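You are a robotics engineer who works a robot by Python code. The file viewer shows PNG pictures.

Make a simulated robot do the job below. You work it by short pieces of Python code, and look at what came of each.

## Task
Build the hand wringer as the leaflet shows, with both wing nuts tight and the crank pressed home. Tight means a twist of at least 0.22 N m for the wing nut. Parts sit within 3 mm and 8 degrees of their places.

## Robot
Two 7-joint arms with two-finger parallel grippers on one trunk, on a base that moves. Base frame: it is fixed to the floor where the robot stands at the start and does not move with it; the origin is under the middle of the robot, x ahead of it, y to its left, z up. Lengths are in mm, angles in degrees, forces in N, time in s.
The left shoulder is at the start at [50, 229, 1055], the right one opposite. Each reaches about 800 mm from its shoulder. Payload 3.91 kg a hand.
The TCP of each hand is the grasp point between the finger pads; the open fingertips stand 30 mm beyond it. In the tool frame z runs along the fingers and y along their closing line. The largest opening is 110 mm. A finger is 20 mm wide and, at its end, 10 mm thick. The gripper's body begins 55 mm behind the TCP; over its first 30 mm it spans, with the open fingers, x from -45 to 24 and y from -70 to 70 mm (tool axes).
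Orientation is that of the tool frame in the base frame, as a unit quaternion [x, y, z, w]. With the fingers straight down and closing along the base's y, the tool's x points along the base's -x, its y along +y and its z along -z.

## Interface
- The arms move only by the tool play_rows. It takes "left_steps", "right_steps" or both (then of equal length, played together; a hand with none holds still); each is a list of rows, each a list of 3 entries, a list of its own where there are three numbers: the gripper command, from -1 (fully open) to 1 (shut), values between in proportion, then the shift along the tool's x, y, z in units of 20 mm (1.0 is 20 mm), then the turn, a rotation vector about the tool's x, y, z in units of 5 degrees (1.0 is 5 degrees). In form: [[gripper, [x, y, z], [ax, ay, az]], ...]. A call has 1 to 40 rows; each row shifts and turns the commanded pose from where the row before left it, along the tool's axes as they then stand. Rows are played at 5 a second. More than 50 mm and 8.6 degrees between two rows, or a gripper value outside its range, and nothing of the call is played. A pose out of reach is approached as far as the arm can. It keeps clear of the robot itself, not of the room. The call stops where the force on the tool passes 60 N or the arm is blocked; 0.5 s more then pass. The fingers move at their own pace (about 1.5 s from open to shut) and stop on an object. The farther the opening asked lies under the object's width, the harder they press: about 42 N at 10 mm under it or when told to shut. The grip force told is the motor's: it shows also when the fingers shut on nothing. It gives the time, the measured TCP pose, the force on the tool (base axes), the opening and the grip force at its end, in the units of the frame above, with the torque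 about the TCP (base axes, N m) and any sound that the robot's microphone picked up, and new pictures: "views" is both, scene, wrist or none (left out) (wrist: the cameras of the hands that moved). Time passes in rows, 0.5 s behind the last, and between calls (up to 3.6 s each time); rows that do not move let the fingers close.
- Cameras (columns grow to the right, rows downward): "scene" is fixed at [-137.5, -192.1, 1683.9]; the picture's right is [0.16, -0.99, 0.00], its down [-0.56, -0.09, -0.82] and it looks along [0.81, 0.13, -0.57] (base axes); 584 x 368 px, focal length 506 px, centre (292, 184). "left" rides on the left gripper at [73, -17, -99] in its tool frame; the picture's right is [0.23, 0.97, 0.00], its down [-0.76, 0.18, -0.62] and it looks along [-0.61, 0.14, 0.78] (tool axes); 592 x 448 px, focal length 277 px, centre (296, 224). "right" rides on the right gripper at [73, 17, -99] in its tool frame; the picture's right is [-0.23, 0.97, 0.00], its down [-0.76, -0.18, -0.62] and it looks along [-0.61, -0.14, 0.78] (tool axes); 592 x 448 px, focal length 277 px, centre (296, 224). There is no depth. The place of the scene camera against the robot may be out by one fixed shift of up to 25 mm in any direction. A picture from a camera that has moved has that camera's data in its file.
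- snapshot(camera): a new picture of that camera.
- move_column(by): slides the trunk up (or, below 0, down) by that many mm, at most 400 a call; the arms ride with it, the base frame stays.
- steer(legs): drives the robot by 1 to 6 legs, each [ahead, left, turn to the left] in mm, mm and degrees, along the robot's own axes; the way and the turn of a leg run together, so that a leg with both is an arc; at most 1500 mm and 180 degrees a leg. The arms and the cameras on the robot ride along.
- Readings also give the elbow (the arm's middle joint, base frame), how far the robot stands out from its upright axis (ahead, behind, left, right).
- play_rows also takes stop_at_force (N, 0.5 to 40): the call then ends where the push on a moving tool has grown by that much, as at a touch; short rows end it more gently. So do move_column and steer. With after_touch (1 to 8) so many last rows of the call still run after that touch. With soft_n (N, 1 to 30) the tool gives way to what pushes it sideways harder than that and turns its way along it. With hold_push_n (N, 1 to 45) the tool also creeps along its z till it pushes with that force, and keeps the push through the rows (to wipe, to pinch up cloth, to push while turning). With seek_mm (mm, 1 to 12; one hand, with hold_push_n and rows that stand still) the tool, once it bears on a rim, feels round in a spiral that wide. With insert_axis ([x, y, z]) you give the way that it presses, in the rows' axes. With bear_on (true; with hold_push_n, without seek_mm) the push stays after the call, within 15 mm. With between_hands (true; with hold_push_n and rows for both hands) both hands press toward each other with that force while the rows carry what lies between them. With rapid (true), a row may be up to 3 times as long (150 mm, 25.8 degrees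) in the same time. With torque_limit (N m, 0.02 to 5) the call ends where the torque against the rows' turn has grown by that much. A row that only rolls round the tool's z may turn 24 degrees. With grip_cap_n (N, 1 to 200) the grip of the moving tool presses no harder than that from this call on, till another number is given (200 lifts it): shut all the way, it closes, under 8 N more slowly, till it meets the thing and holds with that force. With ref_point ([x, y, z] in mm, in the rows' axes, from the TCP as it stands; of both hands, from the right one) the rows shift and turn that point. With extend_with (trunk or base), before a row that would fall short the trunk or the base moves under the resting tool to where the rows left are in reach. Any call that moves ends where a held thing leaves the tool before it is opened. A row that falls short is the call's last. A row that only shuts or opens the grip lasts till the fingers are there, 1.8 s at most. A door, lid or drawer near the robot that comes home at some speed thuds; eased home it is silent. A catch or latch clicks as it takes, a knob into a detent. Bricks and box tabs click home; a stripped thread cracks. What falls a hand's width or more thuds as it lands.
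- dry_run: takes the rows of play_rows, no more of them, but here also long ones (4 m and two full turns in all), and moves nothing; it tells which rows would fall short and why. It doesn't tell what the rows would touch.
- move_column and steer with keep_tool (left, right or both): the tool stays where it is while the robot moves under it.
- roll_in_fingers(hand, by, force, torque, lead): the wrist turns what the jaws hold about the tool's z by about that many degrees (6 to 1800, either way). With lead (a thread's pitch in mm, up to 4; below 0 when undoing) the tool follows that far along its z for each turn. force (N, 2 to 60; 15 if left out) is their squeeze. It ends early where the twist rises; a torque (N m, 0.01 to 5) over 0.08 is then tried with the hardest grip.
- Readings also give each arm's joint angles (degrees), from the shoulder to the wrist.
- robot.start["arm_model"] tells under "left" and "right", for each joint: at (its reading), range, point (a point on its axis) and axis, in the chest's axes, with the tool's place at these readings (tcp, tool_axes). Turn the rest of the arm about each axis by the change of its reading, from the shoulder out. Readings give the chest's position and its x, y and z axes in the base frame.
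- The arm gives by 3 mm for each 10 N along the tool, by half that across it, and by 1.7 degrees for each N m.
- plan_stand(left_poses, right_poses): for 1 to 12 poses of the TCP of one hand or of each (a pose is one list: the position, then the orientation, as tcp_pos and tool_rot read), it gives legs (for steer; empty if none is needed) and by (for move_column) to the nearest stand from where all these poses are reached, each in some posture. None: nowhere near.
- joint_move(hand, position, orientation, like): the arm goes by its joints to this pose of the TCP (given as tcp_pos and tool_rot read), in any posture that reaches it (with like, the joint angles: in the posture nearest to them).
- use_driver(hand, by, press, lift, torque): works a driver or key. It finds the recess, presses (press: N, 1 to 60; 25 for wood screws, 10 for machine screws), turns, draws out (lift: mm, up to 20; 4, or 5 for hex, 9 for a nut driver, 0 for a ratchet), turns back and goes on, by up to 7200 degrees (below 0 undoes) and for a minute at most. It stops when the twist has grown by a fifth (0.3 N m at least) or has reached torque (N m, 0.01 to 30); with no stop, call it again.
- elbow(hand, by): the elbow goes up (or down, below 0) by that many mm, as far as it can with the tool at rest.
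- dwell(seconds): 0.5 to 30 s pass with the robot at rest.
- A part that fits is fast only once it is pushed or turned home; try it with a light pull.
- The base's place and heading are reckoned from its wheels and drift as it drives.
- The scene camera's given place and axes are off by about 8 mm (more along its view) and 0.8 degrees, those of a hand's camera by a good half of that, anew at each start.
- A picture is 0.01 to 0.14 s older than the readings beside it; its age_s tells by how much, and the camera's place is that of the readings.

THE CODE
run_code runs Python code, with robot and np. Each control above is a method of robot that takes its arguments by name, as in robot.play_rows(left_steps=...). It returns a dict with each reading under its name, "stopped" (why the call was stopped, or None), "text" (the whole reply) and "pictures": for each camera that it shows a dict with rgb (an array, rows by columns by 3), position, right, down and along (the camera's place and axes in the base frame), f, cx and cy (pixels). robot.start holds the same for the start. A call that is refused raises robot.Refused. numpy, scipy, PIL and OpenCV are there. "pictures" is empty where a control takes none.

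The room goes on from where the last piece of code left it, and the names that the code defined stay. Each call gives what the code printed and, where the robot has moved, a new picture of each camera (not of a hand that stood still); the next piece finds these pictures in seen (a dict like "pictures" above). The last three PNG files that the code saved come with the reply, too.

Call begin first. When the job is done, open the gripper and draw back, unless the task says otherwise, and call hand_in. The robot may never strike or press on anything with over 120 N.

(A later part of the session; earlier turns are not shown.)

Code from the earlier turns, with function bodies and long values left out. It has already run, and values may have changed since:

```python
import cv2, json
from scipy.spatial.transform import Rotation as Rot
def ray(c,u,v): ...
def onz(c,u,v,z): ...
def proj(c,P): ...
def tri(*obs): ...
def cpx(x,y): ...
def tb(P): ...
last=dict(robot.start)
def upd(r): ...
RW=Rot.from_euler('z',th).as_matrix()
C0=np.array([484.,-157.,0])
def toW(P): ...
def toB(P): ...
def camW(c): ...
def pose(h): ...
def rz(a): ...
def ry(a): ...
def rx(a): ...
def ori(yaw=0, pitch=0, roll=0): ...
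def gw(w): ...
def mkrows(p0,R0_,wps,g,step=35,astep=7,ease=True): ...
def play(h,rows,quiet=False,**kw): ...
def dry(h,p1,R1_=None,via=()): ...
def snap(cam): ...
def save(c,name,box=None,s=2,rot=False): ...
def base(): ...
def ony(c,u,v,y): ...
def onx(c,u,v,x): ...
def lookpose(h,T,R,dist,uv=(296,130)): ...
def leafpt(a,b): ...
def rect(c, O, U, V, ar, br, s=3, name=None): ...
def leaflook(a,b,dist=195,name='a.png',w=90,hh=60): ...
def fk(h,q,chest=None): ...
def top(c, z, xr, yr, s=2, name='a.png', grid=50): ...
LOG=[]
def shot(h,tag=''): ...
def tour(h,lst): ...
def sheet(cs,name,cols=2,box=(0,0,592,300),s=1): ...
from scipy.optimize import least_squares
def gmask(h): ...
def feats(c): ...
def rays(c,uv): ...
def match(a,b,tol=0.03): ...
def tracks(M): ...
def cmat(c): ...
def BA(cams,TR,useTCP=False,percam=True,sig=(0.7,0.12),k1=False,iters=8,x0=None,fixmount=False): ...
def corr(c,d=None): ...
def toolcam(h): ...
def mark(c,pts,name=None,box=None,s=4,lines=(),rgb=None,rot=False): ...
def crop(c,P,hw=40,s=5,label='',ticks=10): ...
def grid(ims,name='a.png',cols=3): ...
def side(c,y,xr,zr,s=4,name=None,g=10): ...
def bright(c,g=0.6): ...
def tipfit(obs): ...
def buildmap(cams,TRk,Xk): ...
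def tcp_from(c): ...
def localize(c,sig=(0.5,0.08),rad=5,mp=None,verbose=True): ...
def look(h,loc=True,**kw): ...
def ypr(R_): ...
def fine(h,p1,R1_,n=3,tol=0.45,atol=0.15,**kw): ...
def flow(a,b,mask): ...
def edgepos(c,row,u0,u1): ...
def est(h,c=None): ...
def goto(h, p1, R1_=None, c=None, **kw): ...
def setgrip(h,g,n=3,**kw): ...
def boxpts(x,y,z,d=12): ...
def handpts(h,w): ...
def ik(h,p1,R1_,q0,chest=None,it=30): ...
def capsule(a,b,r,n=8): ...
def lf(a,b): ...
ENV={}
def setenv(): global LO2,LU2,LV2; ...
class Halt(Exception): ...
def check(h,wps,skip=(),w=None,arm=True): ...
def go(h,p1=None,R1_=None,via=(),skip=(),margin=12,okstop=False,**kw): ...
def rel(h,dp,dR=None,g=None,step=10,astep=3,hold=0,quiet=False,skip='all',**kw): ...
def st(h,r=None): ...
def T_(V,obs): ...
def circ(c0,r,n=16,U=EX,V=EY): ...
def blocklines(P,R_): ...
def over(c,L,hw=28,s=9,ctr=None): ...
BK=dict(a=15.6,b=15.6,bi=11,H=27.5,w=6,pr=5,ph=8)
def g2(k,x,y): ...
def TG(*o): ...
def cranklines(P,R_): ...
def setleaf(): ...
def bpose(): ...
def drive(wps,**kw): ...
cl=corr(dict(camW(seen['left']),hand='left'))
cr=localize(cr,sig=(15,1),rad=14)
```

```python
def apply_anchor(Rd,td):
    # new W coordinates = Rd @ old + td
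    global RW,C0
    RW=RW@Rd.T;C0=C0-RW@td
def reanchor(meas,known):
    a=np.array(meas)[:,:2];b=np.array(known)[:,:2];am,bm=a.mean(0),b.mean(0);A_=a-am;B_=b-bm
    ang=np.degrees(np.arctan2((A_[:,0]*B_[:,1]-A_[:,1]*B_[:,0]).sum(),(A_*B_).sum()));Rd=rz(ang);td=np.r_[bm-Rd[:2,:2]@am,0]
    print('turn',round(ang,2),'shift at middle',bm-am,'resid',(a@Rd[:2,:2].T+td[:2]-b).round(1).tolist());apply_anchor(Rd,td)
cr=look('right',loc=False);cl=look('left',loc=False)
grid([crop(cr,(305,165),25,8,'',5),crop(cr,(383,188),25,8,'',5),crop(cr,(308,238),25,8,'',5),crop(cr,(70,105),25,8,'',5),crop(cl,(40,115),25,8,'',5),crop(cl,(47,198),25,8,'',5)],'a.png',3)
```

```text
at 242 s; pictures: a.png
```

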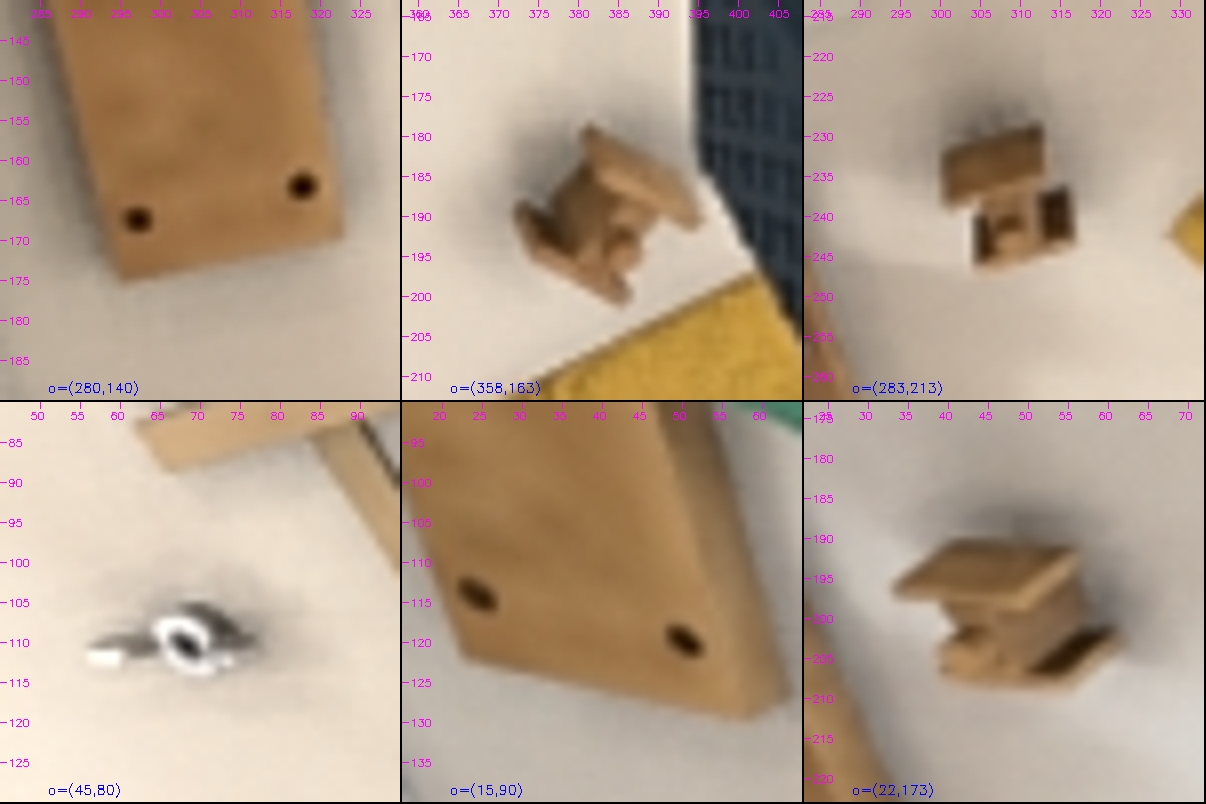

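```python
h1=T_([cr,cl],[(0,297.2,167.3),(1,24.5,114.2)]);h2=T_([cr,cl],[(0,317.7,163.3),(1,50.3,119.8)]);b1=T_([cr,cl],[(0,308.8,243),(1,42.5,205.3)])
reanchor([h1,h2,onz(cr,308.8,243,837),onz(cr,386,194.7,837),onz(cr,68.3,110.5,810)],[[478.5,601,0],[519.5,601.5,0],[465,414,0],[642.5,511.8,0],[110.3,786,0]])
base()
Rp=ori(-45,22)
r=go('right',[590,600,1010],ori(-45,15),via=[([560,680,1170],ori(-60,5))],hold=2)
c=look('right',loc=False)
```

```text
[493.64 607.83 816.66] 0.48
[534.35 608.4  816.5 ] 0.31
[483.88 420.71 835.15] 0.63
turn -0.51 shift at middle [-16.4   -8.09] resid [[-1.1, -1.6], [-1.4, -1.9], [1.2, 1.9], [0.1, 1.2], [1.2, 0.3]]
base [ 704.85 1114.49    0.  ] -88.99999999999999 chest [ 702.78 1115.14 1267.9 ] [386.0, 295.0, 543.0, 533.0] [-487.0, 16.0]
right pos [ 588.7  600.4 1012.1] ypr [-45.5  15.1   0.2] F [-0.4 -0.8 -0.5] T [ 0.   -0.05  0.02] w 110.0 gf 0.0 q [  89.   36. -101.   96.  -96.   64. -163.]
at 245 s; pictures: scene, right
```

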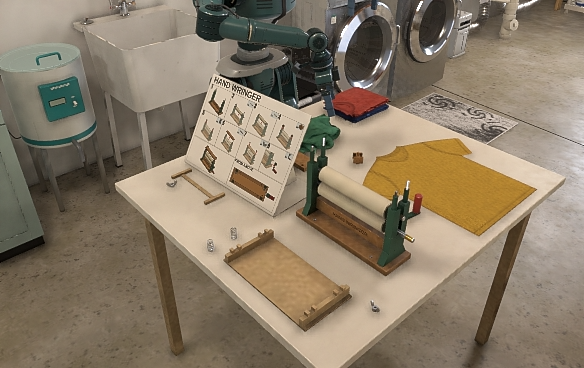

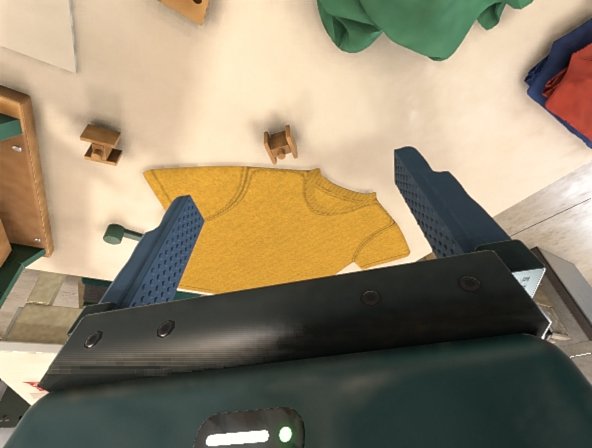

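```python
def boxc(x,y,z): return np.array([[a,b,c_] for a in x for b in y for c_ in z],float)
def cylc(cx,cy,r,z0,z1,n=20): return np.array([[cx+r*np.cos(t),cy+r*np.sin(t),z] for t in np.linspace(0,2*np.pi,n,endpoint=False) for z in(z0,z1)])
def blockparts(k=None):
    k=k or BK;a,b,bi,H,w=[k[n] for n in('a','b','bi','H','w')];z0=k.get('z0',4)
    return [boxc((-a,a),(bi,b),(z0,H)),boxc((-a,a),(-b,-bi),(z0,H)),boxc((-w,w),(-bi,bi),(0,H)),cylc(0,0,k['pr'],H,H+k['ph'])]
def projN(c,P):
    q=P-c['position'];w=q@c['along'];return np.c_[c['cx']+c['f']*(q@c['right'])/w,c['cy']+c['f']*(q@c['down'])/w]
def render(c,parts,P,R_,box,ss=6):
    im=np.zeros(((box[3]-box[1])*ss,(box[2]-box[0])*ss),np.uint8)
    for p_ in parts:
        uv=((projN(c,p_@R_.T+P)-box[:2])*ss-0.5)
        cv2.fillConvexPoly(im,cv2.convexHull(np.round(uv*16).astype(np.int32)),255,cv2.LINE_8,4)
    return cv2.GaussianBlur(cv2.resize(im.astype(np.float32)/255,None,fx=1/ss,fy=1/ss,interpolation=cv2.INTER_AREA),(0,0),0.8)
def brown(c,box):
    a=c['rgb'][box[1]:box[3],box[0]:box[2]].astype(float);s=(a[...,0]-a[...,2])/(a[...,0]+a[...,2]+10)
    bg=np.percentile(s,25);fg=np.percentile(s,92);return np.clip((s-bg-0.15*(fg-bg))/(0.45*(fg-bg)),0,1),s
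def fitblock(c,x0,hw=24,free=False,show=None,maskfn=None):
    m=proj(c,[x0[0],x0[1],817]).round().astype(int);box=(max(m[0]-hw,0),max(m[1]-hw,0),m[0]+hw,m[1]+hw)
    tg,s=brown(c,box);wt=np.ones_like(tg)
    a=c['rgb'][box[1]:box[3],box[0]:box[2]].astype(float)
    if maskfn: wt=maskfn(a)
    def res(x): return ((render(c,blockparts(),np.array([x[0],x[1],801.3]),rz(x[2]),box)-tg)*wt).ravel()
    o=least_squares(lambda d:res(np.array(x0)+d-1),np.ones(3),diff_step=0.25,loss='soft_l1',f_scale=0.3);x=np.array(x0)+o.x-1
    if show: grid([over(c,blocklines(np.array([x[0],x[1],801.3]),rz(x[2])),hw,max(4,240//hw)),cv2.resize(np.dstack([tg,render(c,blockparts(),np.array([x[0],x[1],801.3]),rz(x[2]),box),tg*0])*255,(480,480),interpolation=0).astype(np.uint8)],show,2)
    print('block',x,'rms',np.sqrt((res(x)**2).mean()).round(3));return x
notyellow=lambda a:cv2.erode((~((a[...,1]>0.72*a[...,0])&(a[...,2]<0.5*a[...,0])&(a[...,0]>170))).astype(np.uint8),np.ones((3,3))).astype(float)
xb2=fitblock(c,[642.5,511.8,-45],hw=22,show='a.png',maskfn=notyellow)
xb1=fitblock(c,[465,414,9],hw=28,show='b.png')
def blockgrasp(x,tilt,flip=False,depth=12):
    # fingertips' middle 'depth' under the block's top; tilt>0 puts the wrist toward local -X
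    R_=ori(x[2],tilt)
    if flip: R_=R_@rz(180)
    tip=np.array([x[0],x[1],801.3+BK['H']-depth]);return tip-R_[:,2]*30,R_
for t in(22,30):
    Pg,Rg=blockgrasp(xb2,t);dry('right',Pg,Rg,via=[(Pg+[0,0,60],Rg)])
```

```text
block [641.43 511.   -42.11] rms 0.086
block [465.34 413.36   8.91] rms 0.079
4 right hand would fall short: row 3, 4 (row 3: joint 7 at its end (1 is at the shoulder); short by 51.0 mm and 3.0 degrees; another posture of the arm reaches the last pose; with extend_with the robot looks for a place from which the rows are in reach)
4 right hand would fall short: row 3, 4 (row 3: joint 7 at its end (1 is at the shoulder); short by 33.0 mm and 3.0 degrees; another posture of the arm reaches the last pose; with extend_with the robot looks for a place from which the rows are in reach)
at 245 s; pictures: scene, a.png, b.png
```

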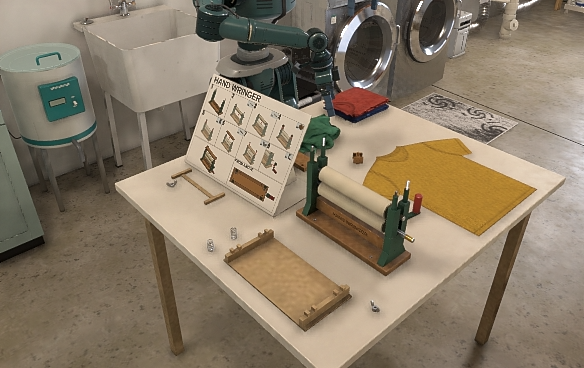

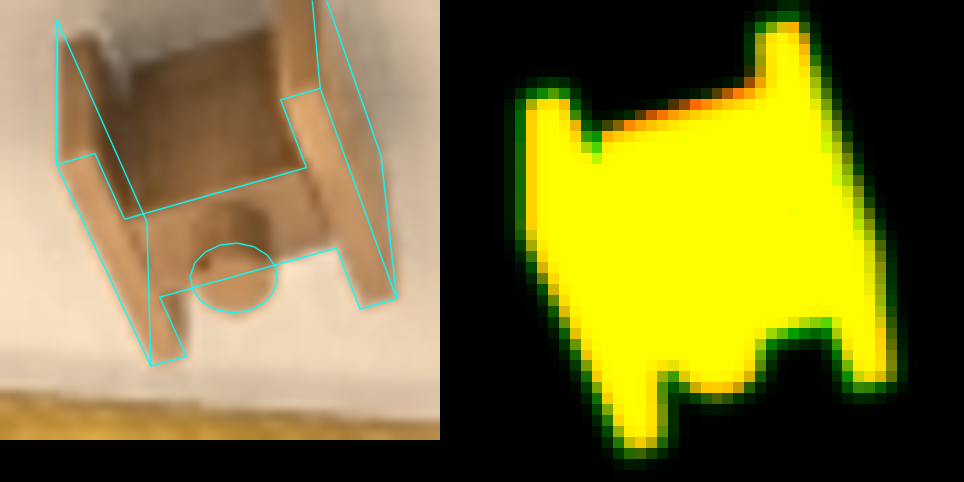

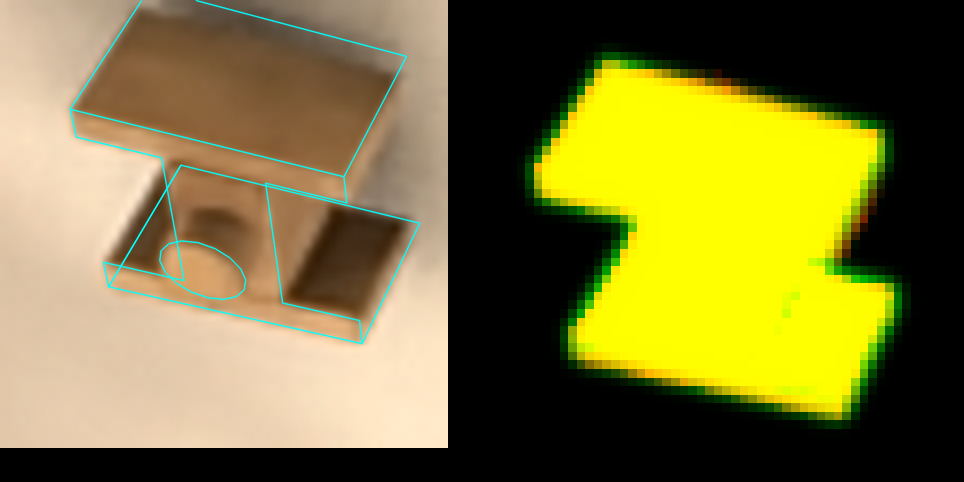

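```python
ENV['bar']=boxpts((468,528),(582,892),(801,816),12)
Pg,Rg=blockgrasp(xb2,22,True);print(Pg)
mid=ori(-45,15)@rz(90)
dry('right',Pg,Rg,via=[([590,590,1000],mid),([600,560,980],Rg),(Pg+[0,0,60],Rg)])
print(check('right',[([590,590,1000],mid),([600,560,980],Rg),(Pg+[0,0,60],Rg),(Pg,Rg)],w=55))
```

```text
[633.09 518.54 844.62]
19 every row is in reach
({'cloth': 26, 'table': 12}, {'leaflet': 36})
at 245 s; pictures: scene
```

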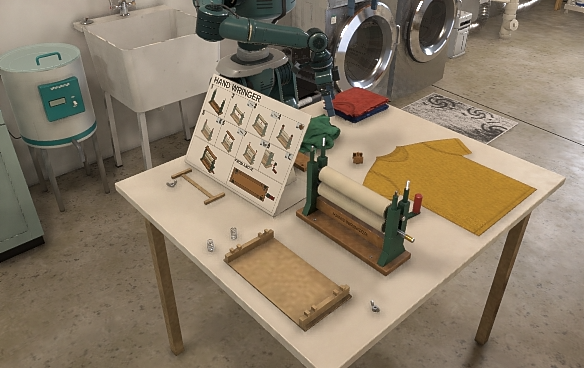

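```python
def armclear(h):
    pts=fk(h,last[h+'_joint angles'])[2];out={}
    for k,v in ENV.items():
        for nm,a,b in(('fore',pts[3],pts[5]),('upper',pts[1],pts[3])):
            s=np.clip((v-a)@(b-a)/((b-a)@(b-a)),0,1);d=np.linalg.norm(v-a-s[:,None]*(b-a),axis=1).min()
            if d<160: out[k+'-'+nm]=round(float(d))
    print(' elbow',pts[3].round(0),'wrist',pts[5].round(0),'axis distances',out)
r=go('right',[600,560,980],Rg,via=[([590,590,1000],mid)],g=gw(56));armclear('right')
r=go('right',Pg+[0,0,60],Rg,step=15,hold=2);armclear('right')
c=look('right',loc=False)
xb2=fitblock(c,xb2,hw=36,show='a.png',maskfn=notyellow)
```

```text
right pos [601.  560.1 977.9] ypr [138.3 -22.2   0.2] F [ 0.2  0.  -0.1] T [ 0.02 -0.02  0.04] w 55.7 gf 0.0 q [  76.   34.  -90.   86. -104.   59.    6.]
 elbow [ 322.  800. 1205.] wrist [ 548.  608. 1154.] axis distances {'leaflet-fore': 124, 'leaflet-upper': 147}
 clearance {} arm {'leaflet': 51}
right pos [634.  519.4 902.8] ypr [138.1 -22.    0.1] F [ 0.3 -0.9 -0.5] T [0.02 0.02 0.  ] w 55.7 gf 0.2 q [  70.   20.  -91.   63. -103.   52.   -3.]
 elbow [ 389.  782. 1165.] wrist [ 582.  567. 1080.] axis distances {'leaflet-fore': 97, 'leaflet-upper': 101}
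block [642.52 512.03 -41.92] rms 0.067
at 254 s; pictures: scene, right, a.png
```

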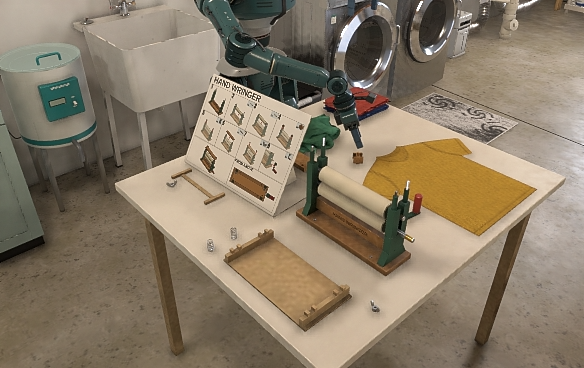

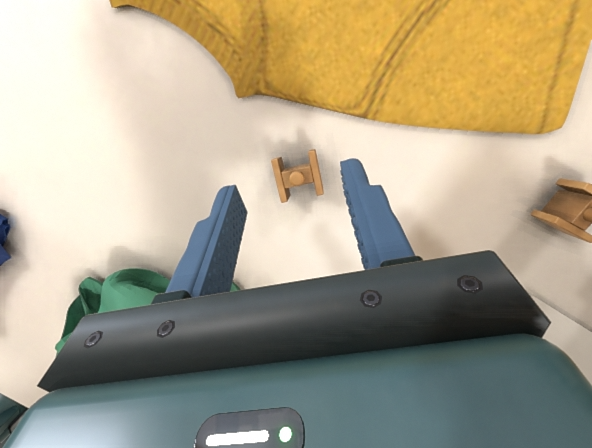

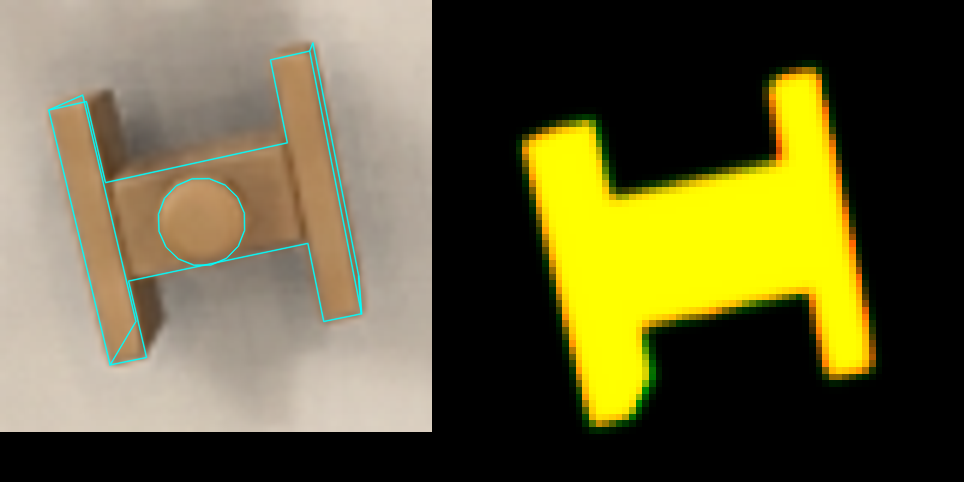

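```python
r=upd(robot.elbow(hand='right',by=40));st('right',r);armclear('right')
c=look('right',loc=False);xb2=fitblock(c,xb2,hw=36,maskfn=notyellow)
Pg,Rg=blockgrasp(xb2,22,True,depth=10)
p0,R0_=pose('right')
r=go('right',p0+(Pg+[0,0,25])-c['tcpv'],Rg@c['Rv'].T@R0_,step=8,hold=2,skip=('table',),stop_at_force=6);armclear('right')
c=look('right',loc=False);xb2=fitblock(c,xb2,hw=40,maskfn=notyellow,show='a.png');print(c['tcpv']-blockgrasp(xb2,22,True,depth=10)[0],ypr(c['Rv']))
```

```text
right pos [634.3 519.6 902.9] ypr [138.1 -22.    0.1] F [ 0.2  0.8 -0.3] T [-0.01 -0.01 -0.03] w 55.7 gf 0.1 q [  79.   19. -109.   63.  -89.   43.   -2.]
 elbow [ 396.  768. 1205.] wrist [ 581.  568. 1079.] axis distances {'leaflet-fore': 126, 'leaflet-upper': 141}
block [642.45 512.01 -42.  ] rms 0.067
 clearance {'cloth': 49} arm {}
right pos [633.5 520.6 873.2] ypr [138.1 -22.    0.1] F [-0.   0.5 -0.5] T [-0.04 -0.    0.02] w 55.7 gf 0.0 q [  75.   17. -109.   59.  -89.   41.   -4.]
 elbow [ 405.  771. 1185.] wrist [ 580.  568. 1048.] axis distances {'leaflet-fore': 112, 'leaflet-upper': 124}
block [642.26 511.99 -41.94] rms 0.067
[-0.05  0.87 25.43] [138.2  -22.06   0.14]
at 256 s; pictures: scene, right, a.png
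```

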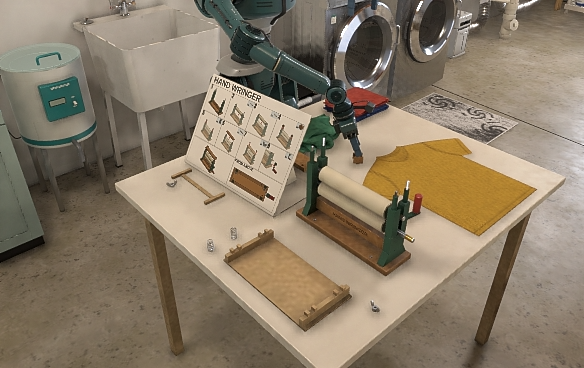

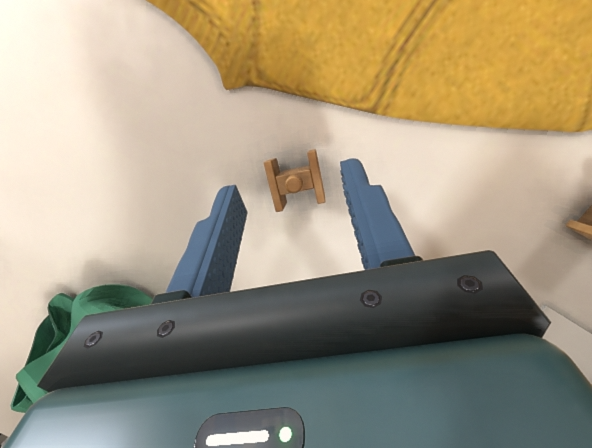

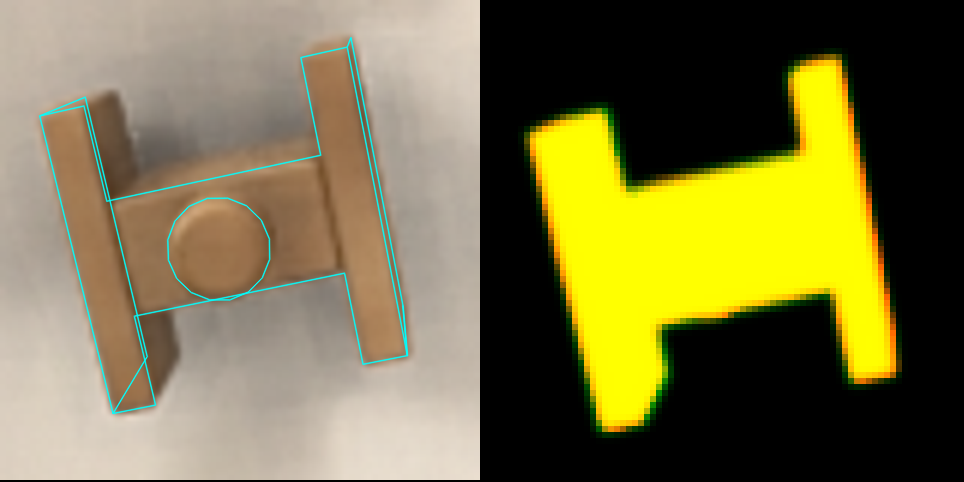

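```python
r=rel('right',blockgrasp(xb2,22,True,depth=10)[0]-c['tcpv'],step=5,hold=2,stop_at_force=5)
c0=look('right',loc=False);xb2=fitblock(c0,xb2,hw=44,maskfn=notyellow);print(c0['tcpv']-blockgrasp(xb2,22,True,depth=10)[0],ypr(c0['Rv']))
r=setgrip('right',1,grip_cap_n=25)
c1=look('right',loc=False);xb2g=fitblock(c1,xb2,hw=44,maskfn=notyellow,show='a.png')
def inhand(c,P,R_): return c['Rv'].T@(np.array(P)-c['tcpv']),c['Rv'].T@R_
HB={'right':inhand(c1,[xb2g[0],xb2g[1],801.3],rz(xb2g[2]))};print(HB['right'][0],Rot.from_matrix(HB['right'][1]).as_rotvec(degrees=True))
r=rel('right',[0,0,60],step=10,hold=2)
c2=look('right',loc=False)
def held(c,h): 
    t,R_=HB[h];return c['tcpv']+c['Rv']@t,c['Rv']@R_
grid([over(c1,blocklines(*held(c1,'right')),44,6),over(c2,blocklines(*held(c2,'right')),44,6)],'b.png',2)
```

```text
right pos [634.5 518.2 848.2] ypr [137.9 -21.7  -0.1] F [ 1.  -0.2 -0.7] T [ 0.    0.   -0.01] w 55.7 gf 0.0 q [  72.   14. -108.   53.  -88.   40.   -8.]
block [643.4  512.35 -42.01] rms 0.072
[ 0.13 -1.63  1.78] [137.89 -21.8   -0.22]
right pos [634.6 518.1 848.3] ypr [137.9 -21.7  -0.1] F [ 0.4 -0.5 -0.6] T [-0.06 -0.01 -0.03] w 30.8 gf 22.2 q [  72.   14. -108.   53.  -88.   40.   -8.]
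block [643.4  512.03 -42.01] rms 0.133
[-8.12 -0.66 47.58] [176.56  -0.06  34.02]
right pos [633.2 516.5 907.5] ypr [137.9 -21.7  -0.1] F [-0.2  0.4 -0.3] T [-0.02 -0.02  0.02] w 30.8 gf 22.1 q [  79.   18. -108.   62.  -89.   45.   -3.]
at 262 s; pictures: scene, right, a.png, b.png
```

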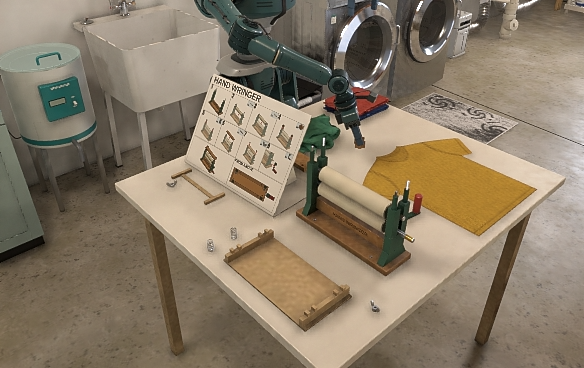

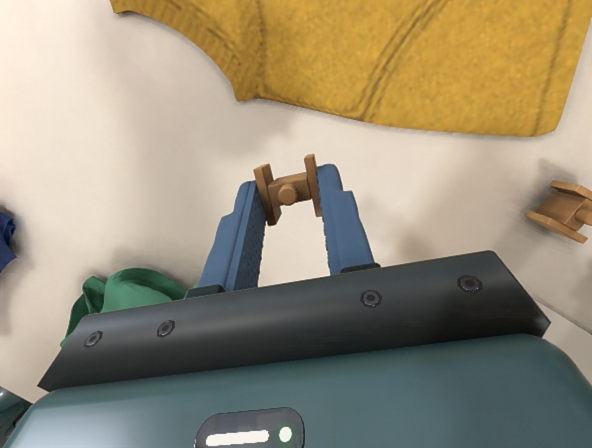

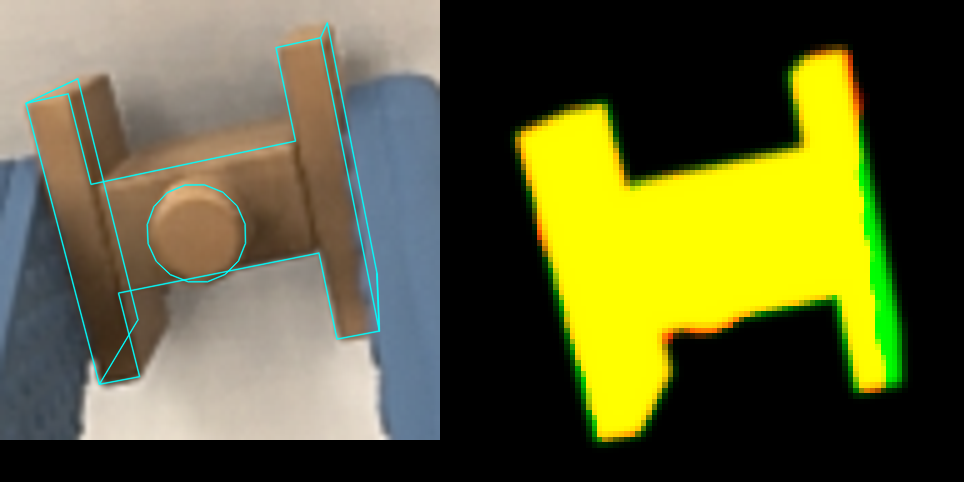

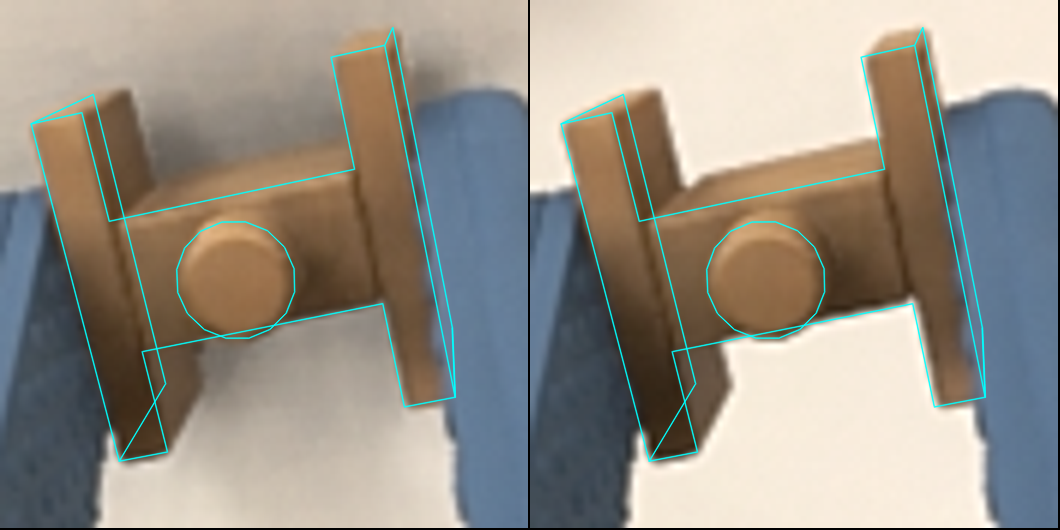

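```python
r=go('right',[600,560,1010],None,step=20)
r=go('right',[520,760,1210],ori(-89,22)@rz(180),step=25);armclear('right');base()
r=drive([(705,1200,None),(450,1200,-135),(450,1150,None)])
st('left');st('right')
cl=look('left',loc=False)
```

```text
right pos [ 600.2  561.8 1010.1] ypr [137.9 -21.7  -0.1] F [0.  0.1 0.4] T [-0.01  0.01 -0.04] w 30.8 gf 21.6 q [  92.   33. -109.   88.  -90.   51.    9.]
right pos [ 519.5  758.6 1209.7] ypr [ 91.  -22.1   0.2] F [-0.1 -0.3 -0.3] T [-0.04  0.02 -0.03] w 30.8 gf 21.7 q [ 128.   56. -101.  136.  -83.   85.   79.]
 elbow [ 229.  909. 1378.] wrist [ 520.  832. 1385.] axis distances {}
base [ 704.83 1114.35    0.  ] -88.99999999999999 chest [ 702.75 1114.86 1265.4 ] [403.0, 295.0, 542.0, 538.0] [-484.0, 19.0]
drive [ 449.7 1182.9 -134.5] stopped in leg 4: the robot was blocked (the scanner: something stands in the base's way); the commanded pose is now the measured one [403.0, 295.0, 542.0, 538.0] 274.7
Traceback (most recent call last):
  File "code72", line 4, in <module>
    r=drive([(705,1200,None),(450,1200,-135),(450,1150,None)])
  File "code62", line 11, in drive
    if r['stopped']: raise Halt(r['text'])
                     ^^^^^^^^^^^^^^^^^^^^^
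Halt: clock: 274.7
left_tcp_pos: [1288.2, 226.3, 1208.6]
left_tool_rot: [0.998, 0.062, -0.001, -0.001]
left_force: [0.3, -1.2, -0.5]
left_ft_torque: [-0.02, 0.0, 0.01]
left_width: 110.1
left_finger_force: 0.1
left_joint angles: [131.6, 56.8, -108.8, 125.8, -62.5, 90.9, -114.1]
left_elbow: [1460.2, -21.0, 1382.6]
right_tcp_pos: [1224.4, 618.8, 1209.2]
right_tool_rot: [-0.061, 0.979, -0.011, -0.192]
right_force: [1.0, -0.6, -0.2]
right_ft_torque: [0.02, -0.02, -0.03]
right_width: 30.8
right_finger_force: 22.1
right_joint angles: [127.7, 56.3, -101.2, 136.4, -82.8, 85.0, 78.7]
right_elbow: [1338.8, 924.2, 1372.8]
trunk travel left (down, up): [-485.0, 18.0]
robot x, y, heading: [1593.8, 474.8, -173.2]
stands out: [403.0, 295.0, 542.0, 538.0]
chest position: [1595.2, 475.0, 1265.5]
chest axes: [[-0.9932, -0.1168, 0.0], [0.1168, -0.9932, 0.0], [0.0, 0.0, 1.0]]
stops so far: 2, the hardest at 63 N
stopped in leg 4: the robot was blocked (the scanner: something stands in the base's way); the commanded pose is now the measured one
at 275 s; pictures: scene, right, left
```

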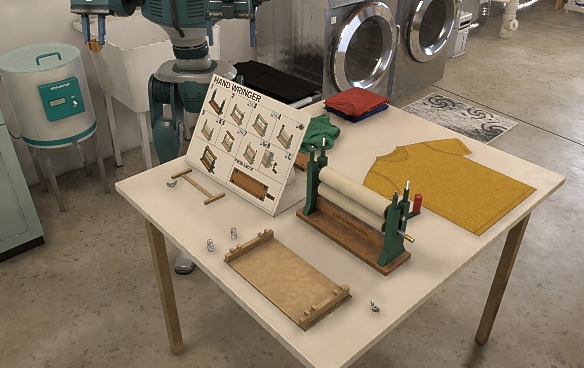

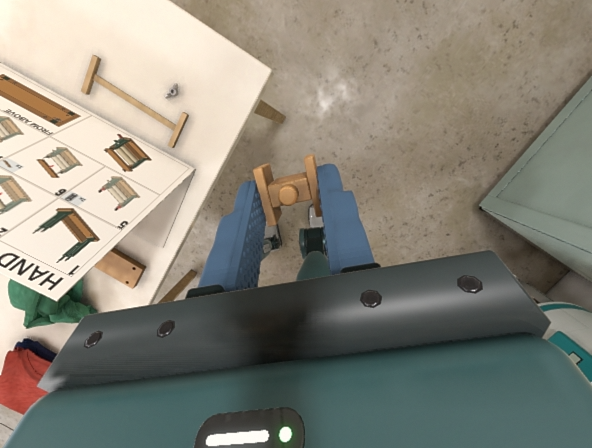

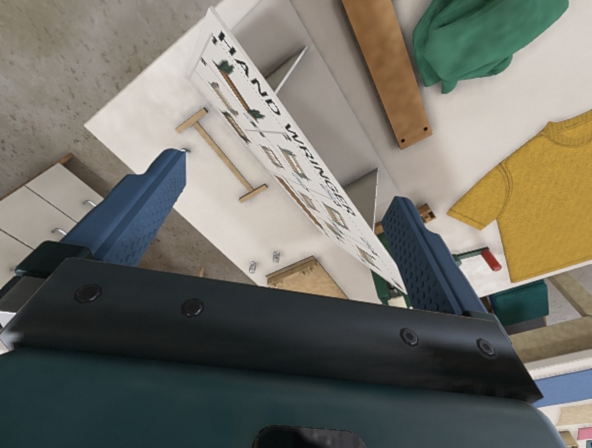

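```python
cl=look('left',loc=False);cr=look('right',loc=False)
grid([crop(cl,(412,135),25,8,'',5),crop(cl,(488,258),25,8,'',5),crop(cr,(172,91),25,8,'',5),crop(cr,(260,72),25,8,'',5),crop(cr,(130,268),25,8,'',5),crop(cl,(95,125),25,8,'',5)],'a.png',3)
c_=localize(cl,sig=(10,1),rad=12)
```

```text
loc n 57 inl 20 d [ 4.43  0.07  0.37 -0.04  0.07 -0.1 ] sd [0.92 1.47 1.22 0.1  0.05 0.06]
at 275 s; pictures: a.png
```

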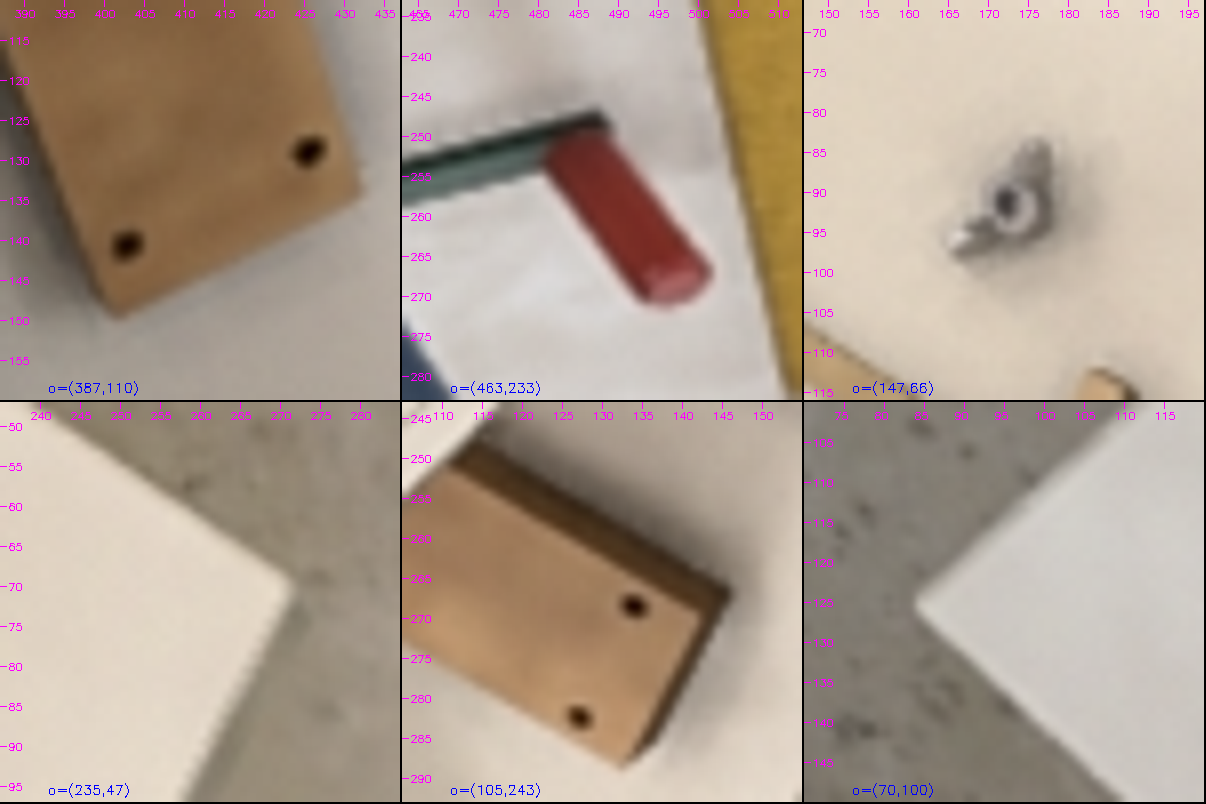

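```python
print(onz(cr,134.1,268.5,815),onz(cr,127.3,282.3,815))
reanchor([onz(cl,402.9,140.7,815),onz(cl,425.5,129,815),onz(cl,497,268.3,863),onz(cr,172.3,91.3,810),onz(cr,272,70.3,801.5),onz(cl,83.7,125.3,801.5)],[[477.6,600,0],[518.6,600.5,0],[563.6,213.7,0],[110.3,786,0],[-14.6,915.7,0],[-14.6,915.7,0]])
r=go('left',[560,620,1210],ori(-80,0),step=25);armclear('left')
r=upd(robot.move_column(by=-100));print(r['stopped']);base();st('left');st('right')
xb1=np.array([465,413.8,9.])
Pg,Rg=blockgrasp(xb1,-20,False,depth=10);print(Pg)
wp=[([540,520,1040],ori(-20,-10)),([500,440,960],Rg),(Pg+[0,0,60],Rg)]
dry('left',Pg,Rg,via=wp);print(check('left',wp+[(Pg,Rg)],w=56))
```

```text
[472.73 867.94 815.  ] [513.58 868.3  815.  ]
turn 0.21 shift at middle [ 3.54 -1.11] resid [[-0.7, -1.2], [-0.8, -1.1], [0.6, 2.5], [-0.1, -1.4], [-0.8, 1.7], [1.9, -0.5]]
left pos [ 560.8  619.5 1208.6] ypr [-80.   -0.2   0.1] F [0.2 0.5 0.4] T [-0.05 -0.    0.03] w 110.1 gf 0.1 q [ 132.   91. -106.  107.  -82.  115. -108.]
 elbow [ 793.  761. 1270.] wrist [ 562.  618. 1399.] axis distances {}
None
base [ 451.37 1182.45    0.  ] -134.0 chest [ 453.22 1183.18 1168.  ] [403.0, 295.0, 594.0, 538.0] [-385.0, 118.0]
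left pos [ 561.5  619.6 1108.7] ypr [-80.2  -0.1   0.1] F [ 0.3 -0.2  0.2] T [-0.05  0.01 -0.03] w 110.1 gf 0.0 q [ 133.   91. -108.  108.  -82.  115. -108.]
right pos [  72.6 1061.5 1109.3] ypr [ 45.8 -22.3   0.2] F [-0.4 -0.2 -0.6] T [-0.   -0.03 -0.01] w 30.8 gf 21.4 q [ 127.   56. -101.  137.  -83.   85.   79.]
[475.13 415.41 846.99]
12 every row is in reach
({'leaflet': 56, 'upL': 35, 'rollers': 44, 'table': 14}, {})
at 279 s; pictures: scene, right, left
```

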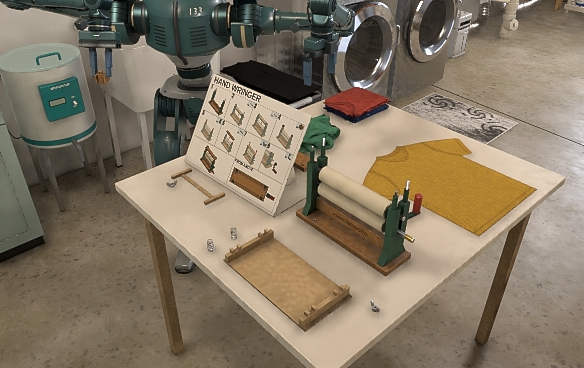

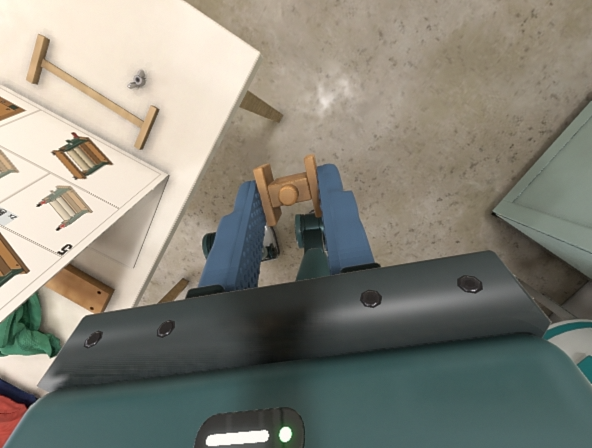

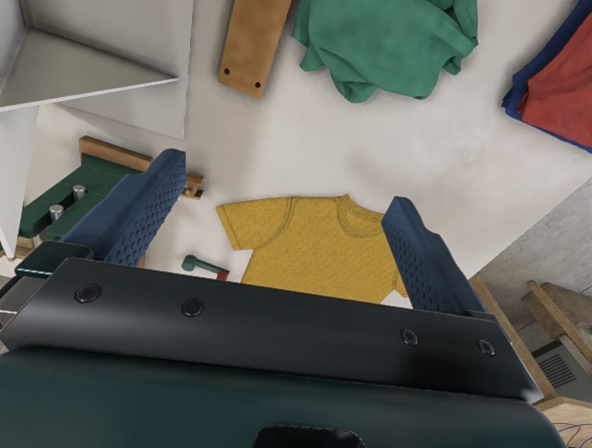

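```python
r=go('left',Pg+[0,0,60],Rg,via=wp[:2],step=20,g=gw(56),hold=2);armclear('left')
c=look('left',loc=False);xb1=fitblock(c,xb1,hw=36,show='a.png',maskfn=notyellow)
```

```text
clearance {'leaflet': 56, 'upL': 38} arm {}
left pos [476.  412.1 906. ] ypr [  9.  -20.2   0.1] F [ 0.7  0.6 -0.4] T [0.01 0.01 0.03] w 55.7 gf 0.0 q [  93.   62. -116.   48.  -55.   62.  -60.]
 elbow [ 658.  687. 1165.] wrist [ 540.  422. 1085.] axis distances {'leaflet-fore': 157}
block [466.45 413.41   9.36] rms 0.083
at 284 s; pictures: scene, left, a.png
```

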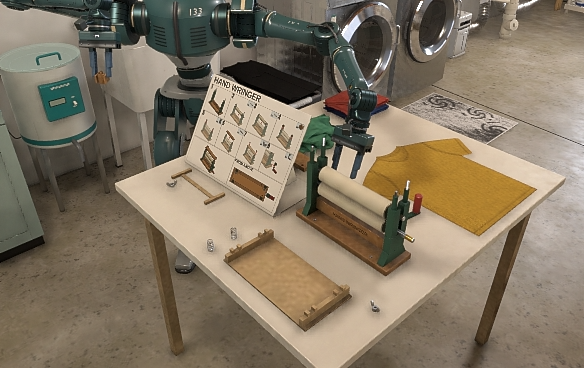

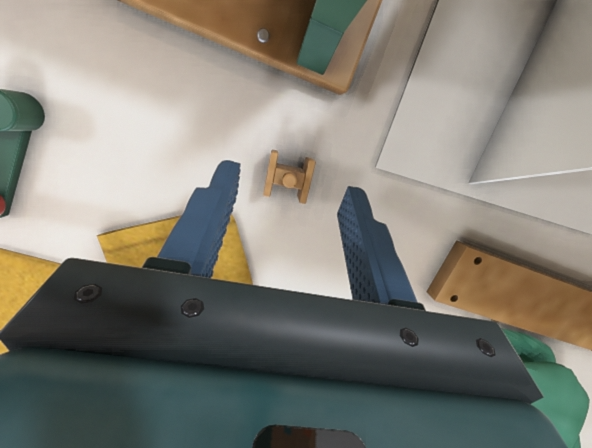

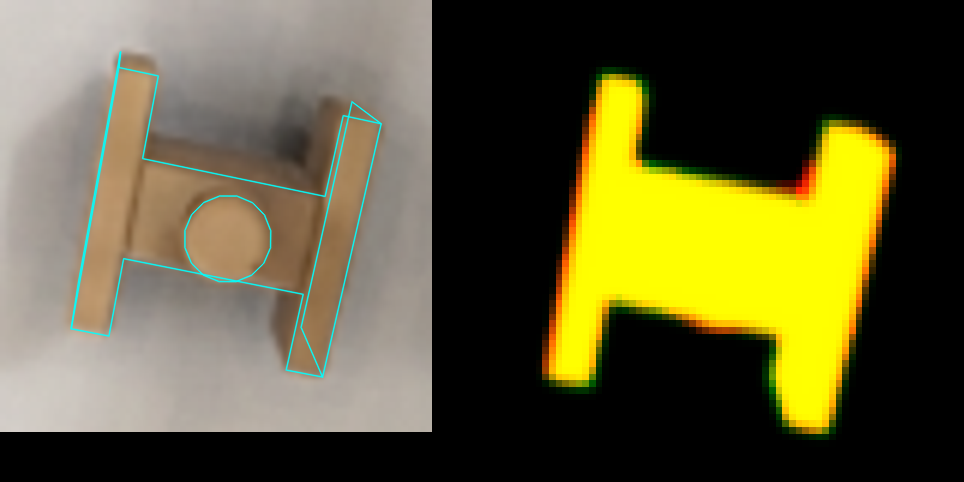

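```python
Pg,Rg=blockgrasp(xb1,-20,False,depth=10.5)
p0,R0_=pose('left')
r=go('left',p0+(Pg+[0,0,22])-c['tcpv'],Rg@c['Rv'].T@R0_,step=8,hold=2,skip=('table',),stop_at_force=6)
c=look('left',loc=False);xb1=fitblock(c,xb1,hw=40,maskfn=notyellow);Pg,Rg=blockgrasp(xb1,-20,False,depth=10.5);print(c['tcpv']-Pg)
r=rel('left',Pg-c['tcpv'],step=5,hold=2,stop_at_force=5)
c0=look('left',loc=False);xb1=fitblock(c0,xb1,hw=44,maskfn=notyellow);e=c0['tcpv']-blockgrasp(xb1,-20,False,depth=10.5)[0];print(e,ypr(c0['Rv']))
assert np.abs(e).max()<3
r=setgrip('left',1,grip_cap_n=25)
c1=look('left',loc=False);xb1g=fitblock(c1,xb1,hw=44,maskfn=notyellow)
HB['left']=inhand(c1,[xb1g[0],xb1g[1],801.3],rz(xb1g[2]));print(HB['left'][0],Rot.from_matrix(HB['left'][1]).as_rotvec(degrees=True))
r=rel('left',[5,0,60],step=10,hold=2)
c2=look('left',loc=False)
grid([over(c1,blocklines(*held(c1,'left')),44,6),over(c2,blocklines(*held(c2,'left')),44,6)],'b.png',2)
```

```text
clearance {'upL': 38, 'rollers': 48} arm {}
left pos [476.7 415.9 870.4] ypr [  9.4 -19.9  -0.4] F [ 0.1  0.1 -0.3] T [-0.    0.02 -0.01] w 55.7 gf 0.0 q [  87.   62. -115.   48.  -53.   58.  -61.]
block [473.47 425.79  21.8 ] rms 0.49
[ -5.63 -12.93  22.87]
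left pos [485.7 429.8 848.8] ypr [  9.4 -19.9  -0.4] F [ 1.2  0.6 -0.3] T [-0.    0.02  0.03] w 55.7 gf 0.1 q [  85.   64. -116.   53.  -54.   54.  -60.]
block [474.9  431.66  21.13] rms 0.49
[-0.8  -6.53  2.39] [  9.45 -19.95  -0.47]
Traceback (most recent call last):
  File "code76", line 8, in <module>
    assert np.abs(e).max()<3
           ^^^^^^^^^^^^^^^^^
AssertionError
at 288 s; pictures: scene, left
```

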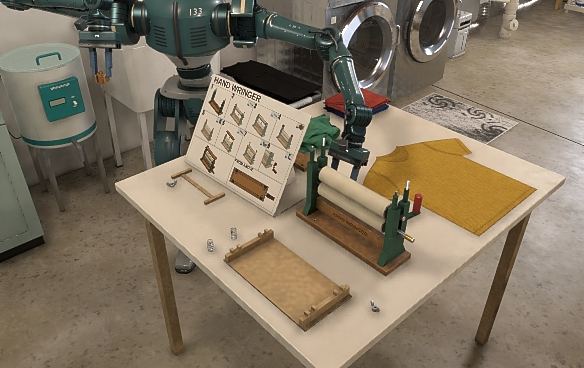

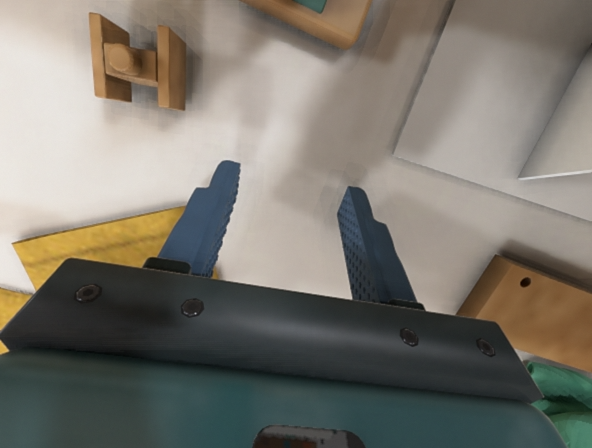

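```python
cs=[corr(k) for k in LOG[-3:]]
print([ (k['hand'],k['tcp'].round(1)) for k in LOG[-4:]])
sheet(cs,'a.png',cols=2)
print(onz(c0,120,56,837))
save(seen['scene'],'b.png',(300,120,400,220),8)
```

```text
[('right', array([  71.3, 1064.4, 1209.2])), ('left', array([476. , 412.1, 906. ])), ('left', array([476.7, 415.9, 870.4])), ('left', array([485.7, 429.8, 848.8]))]
[445.59 339.24 837.  ]
at 288 s; pictures: a.png, b.png
```

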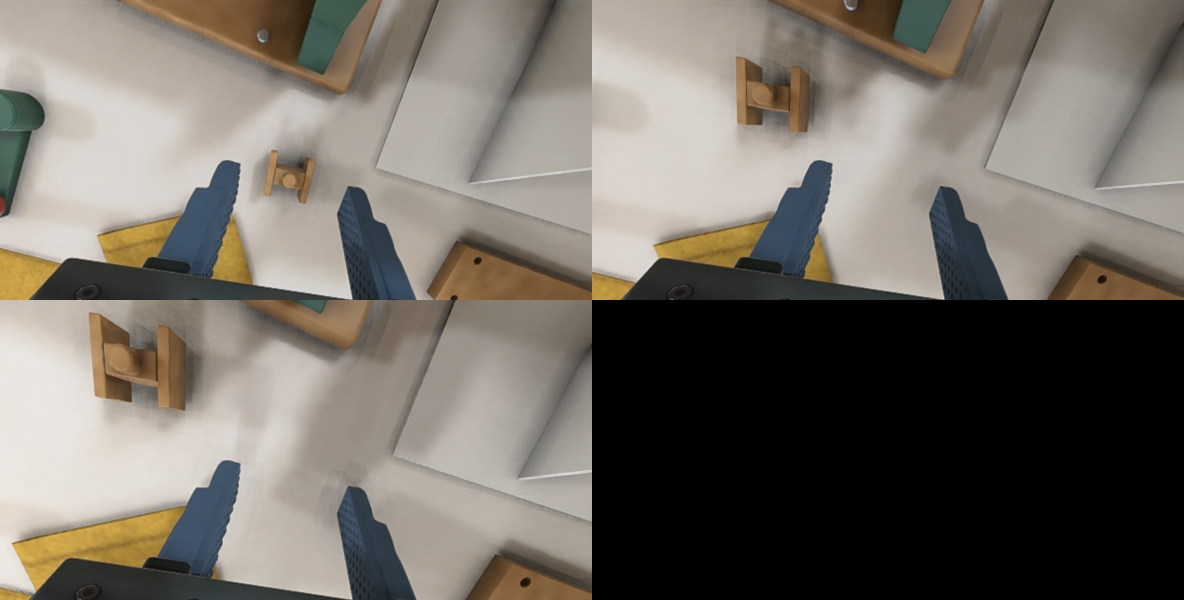

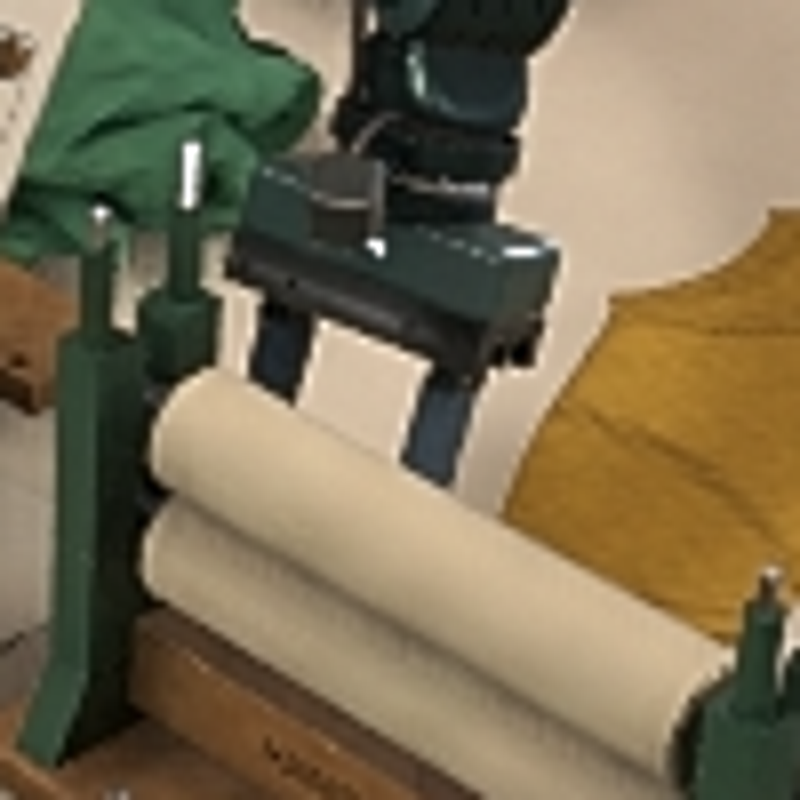

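```python
xb1=fitblock(c0,[445,338,2],hw=58,maskfn=notyellow,show='a.png')
r=rel('left',[15,10,110],step=12)
r=go('left',[530,600,1030],ori(-50,0),step=20,g=gw(80))
r=go('left',[505,734,1040],ori(-89.5,0),step=20,hold=2);armclear('left')
c=look('left',loc=False)
top(c,815,(420,600),(560,920),3,'b.png',20);
```

```text
block [446.17 339.6   13.84] rms 0.091
left pos [498.7 437.7 960. ] ypr [  9.4 -19.9  -0.4] F [ 0.2 -0.2  0.7] T [-0.01  0.02 -0.03] w 55.7 gf 0.2 q [ 105.   73. -118.   64.  -65.   67.  -51.]
 clearance {'leaflet': 43} arm {}
left pos [ 530.4  600.4 1028.3] ypr [-49.9   0.    0.2] F [-0.7 -0.1  0.4] T [ 0.01 -0.01 -0.01] w 79.9 gf 0.1 q [ 118.   89. -109.  107.  -87.   99.  -77.]
left pos [ 505.2  735.6 1042.1] ypr [-89.7   0.1  -0. ] F [0.5 0.2 0.7] T [0.04 0.03 0.01] w 79.9 gf 0.0 q [ 119.   92. -102.  135.  -79.  102.  -92.]
 elbow [ 798.  765. 1164.] wrist [ 506.  736. 1231.] axis distances {}
at 295 s; pictures: scene, left, a.png, b.png
```

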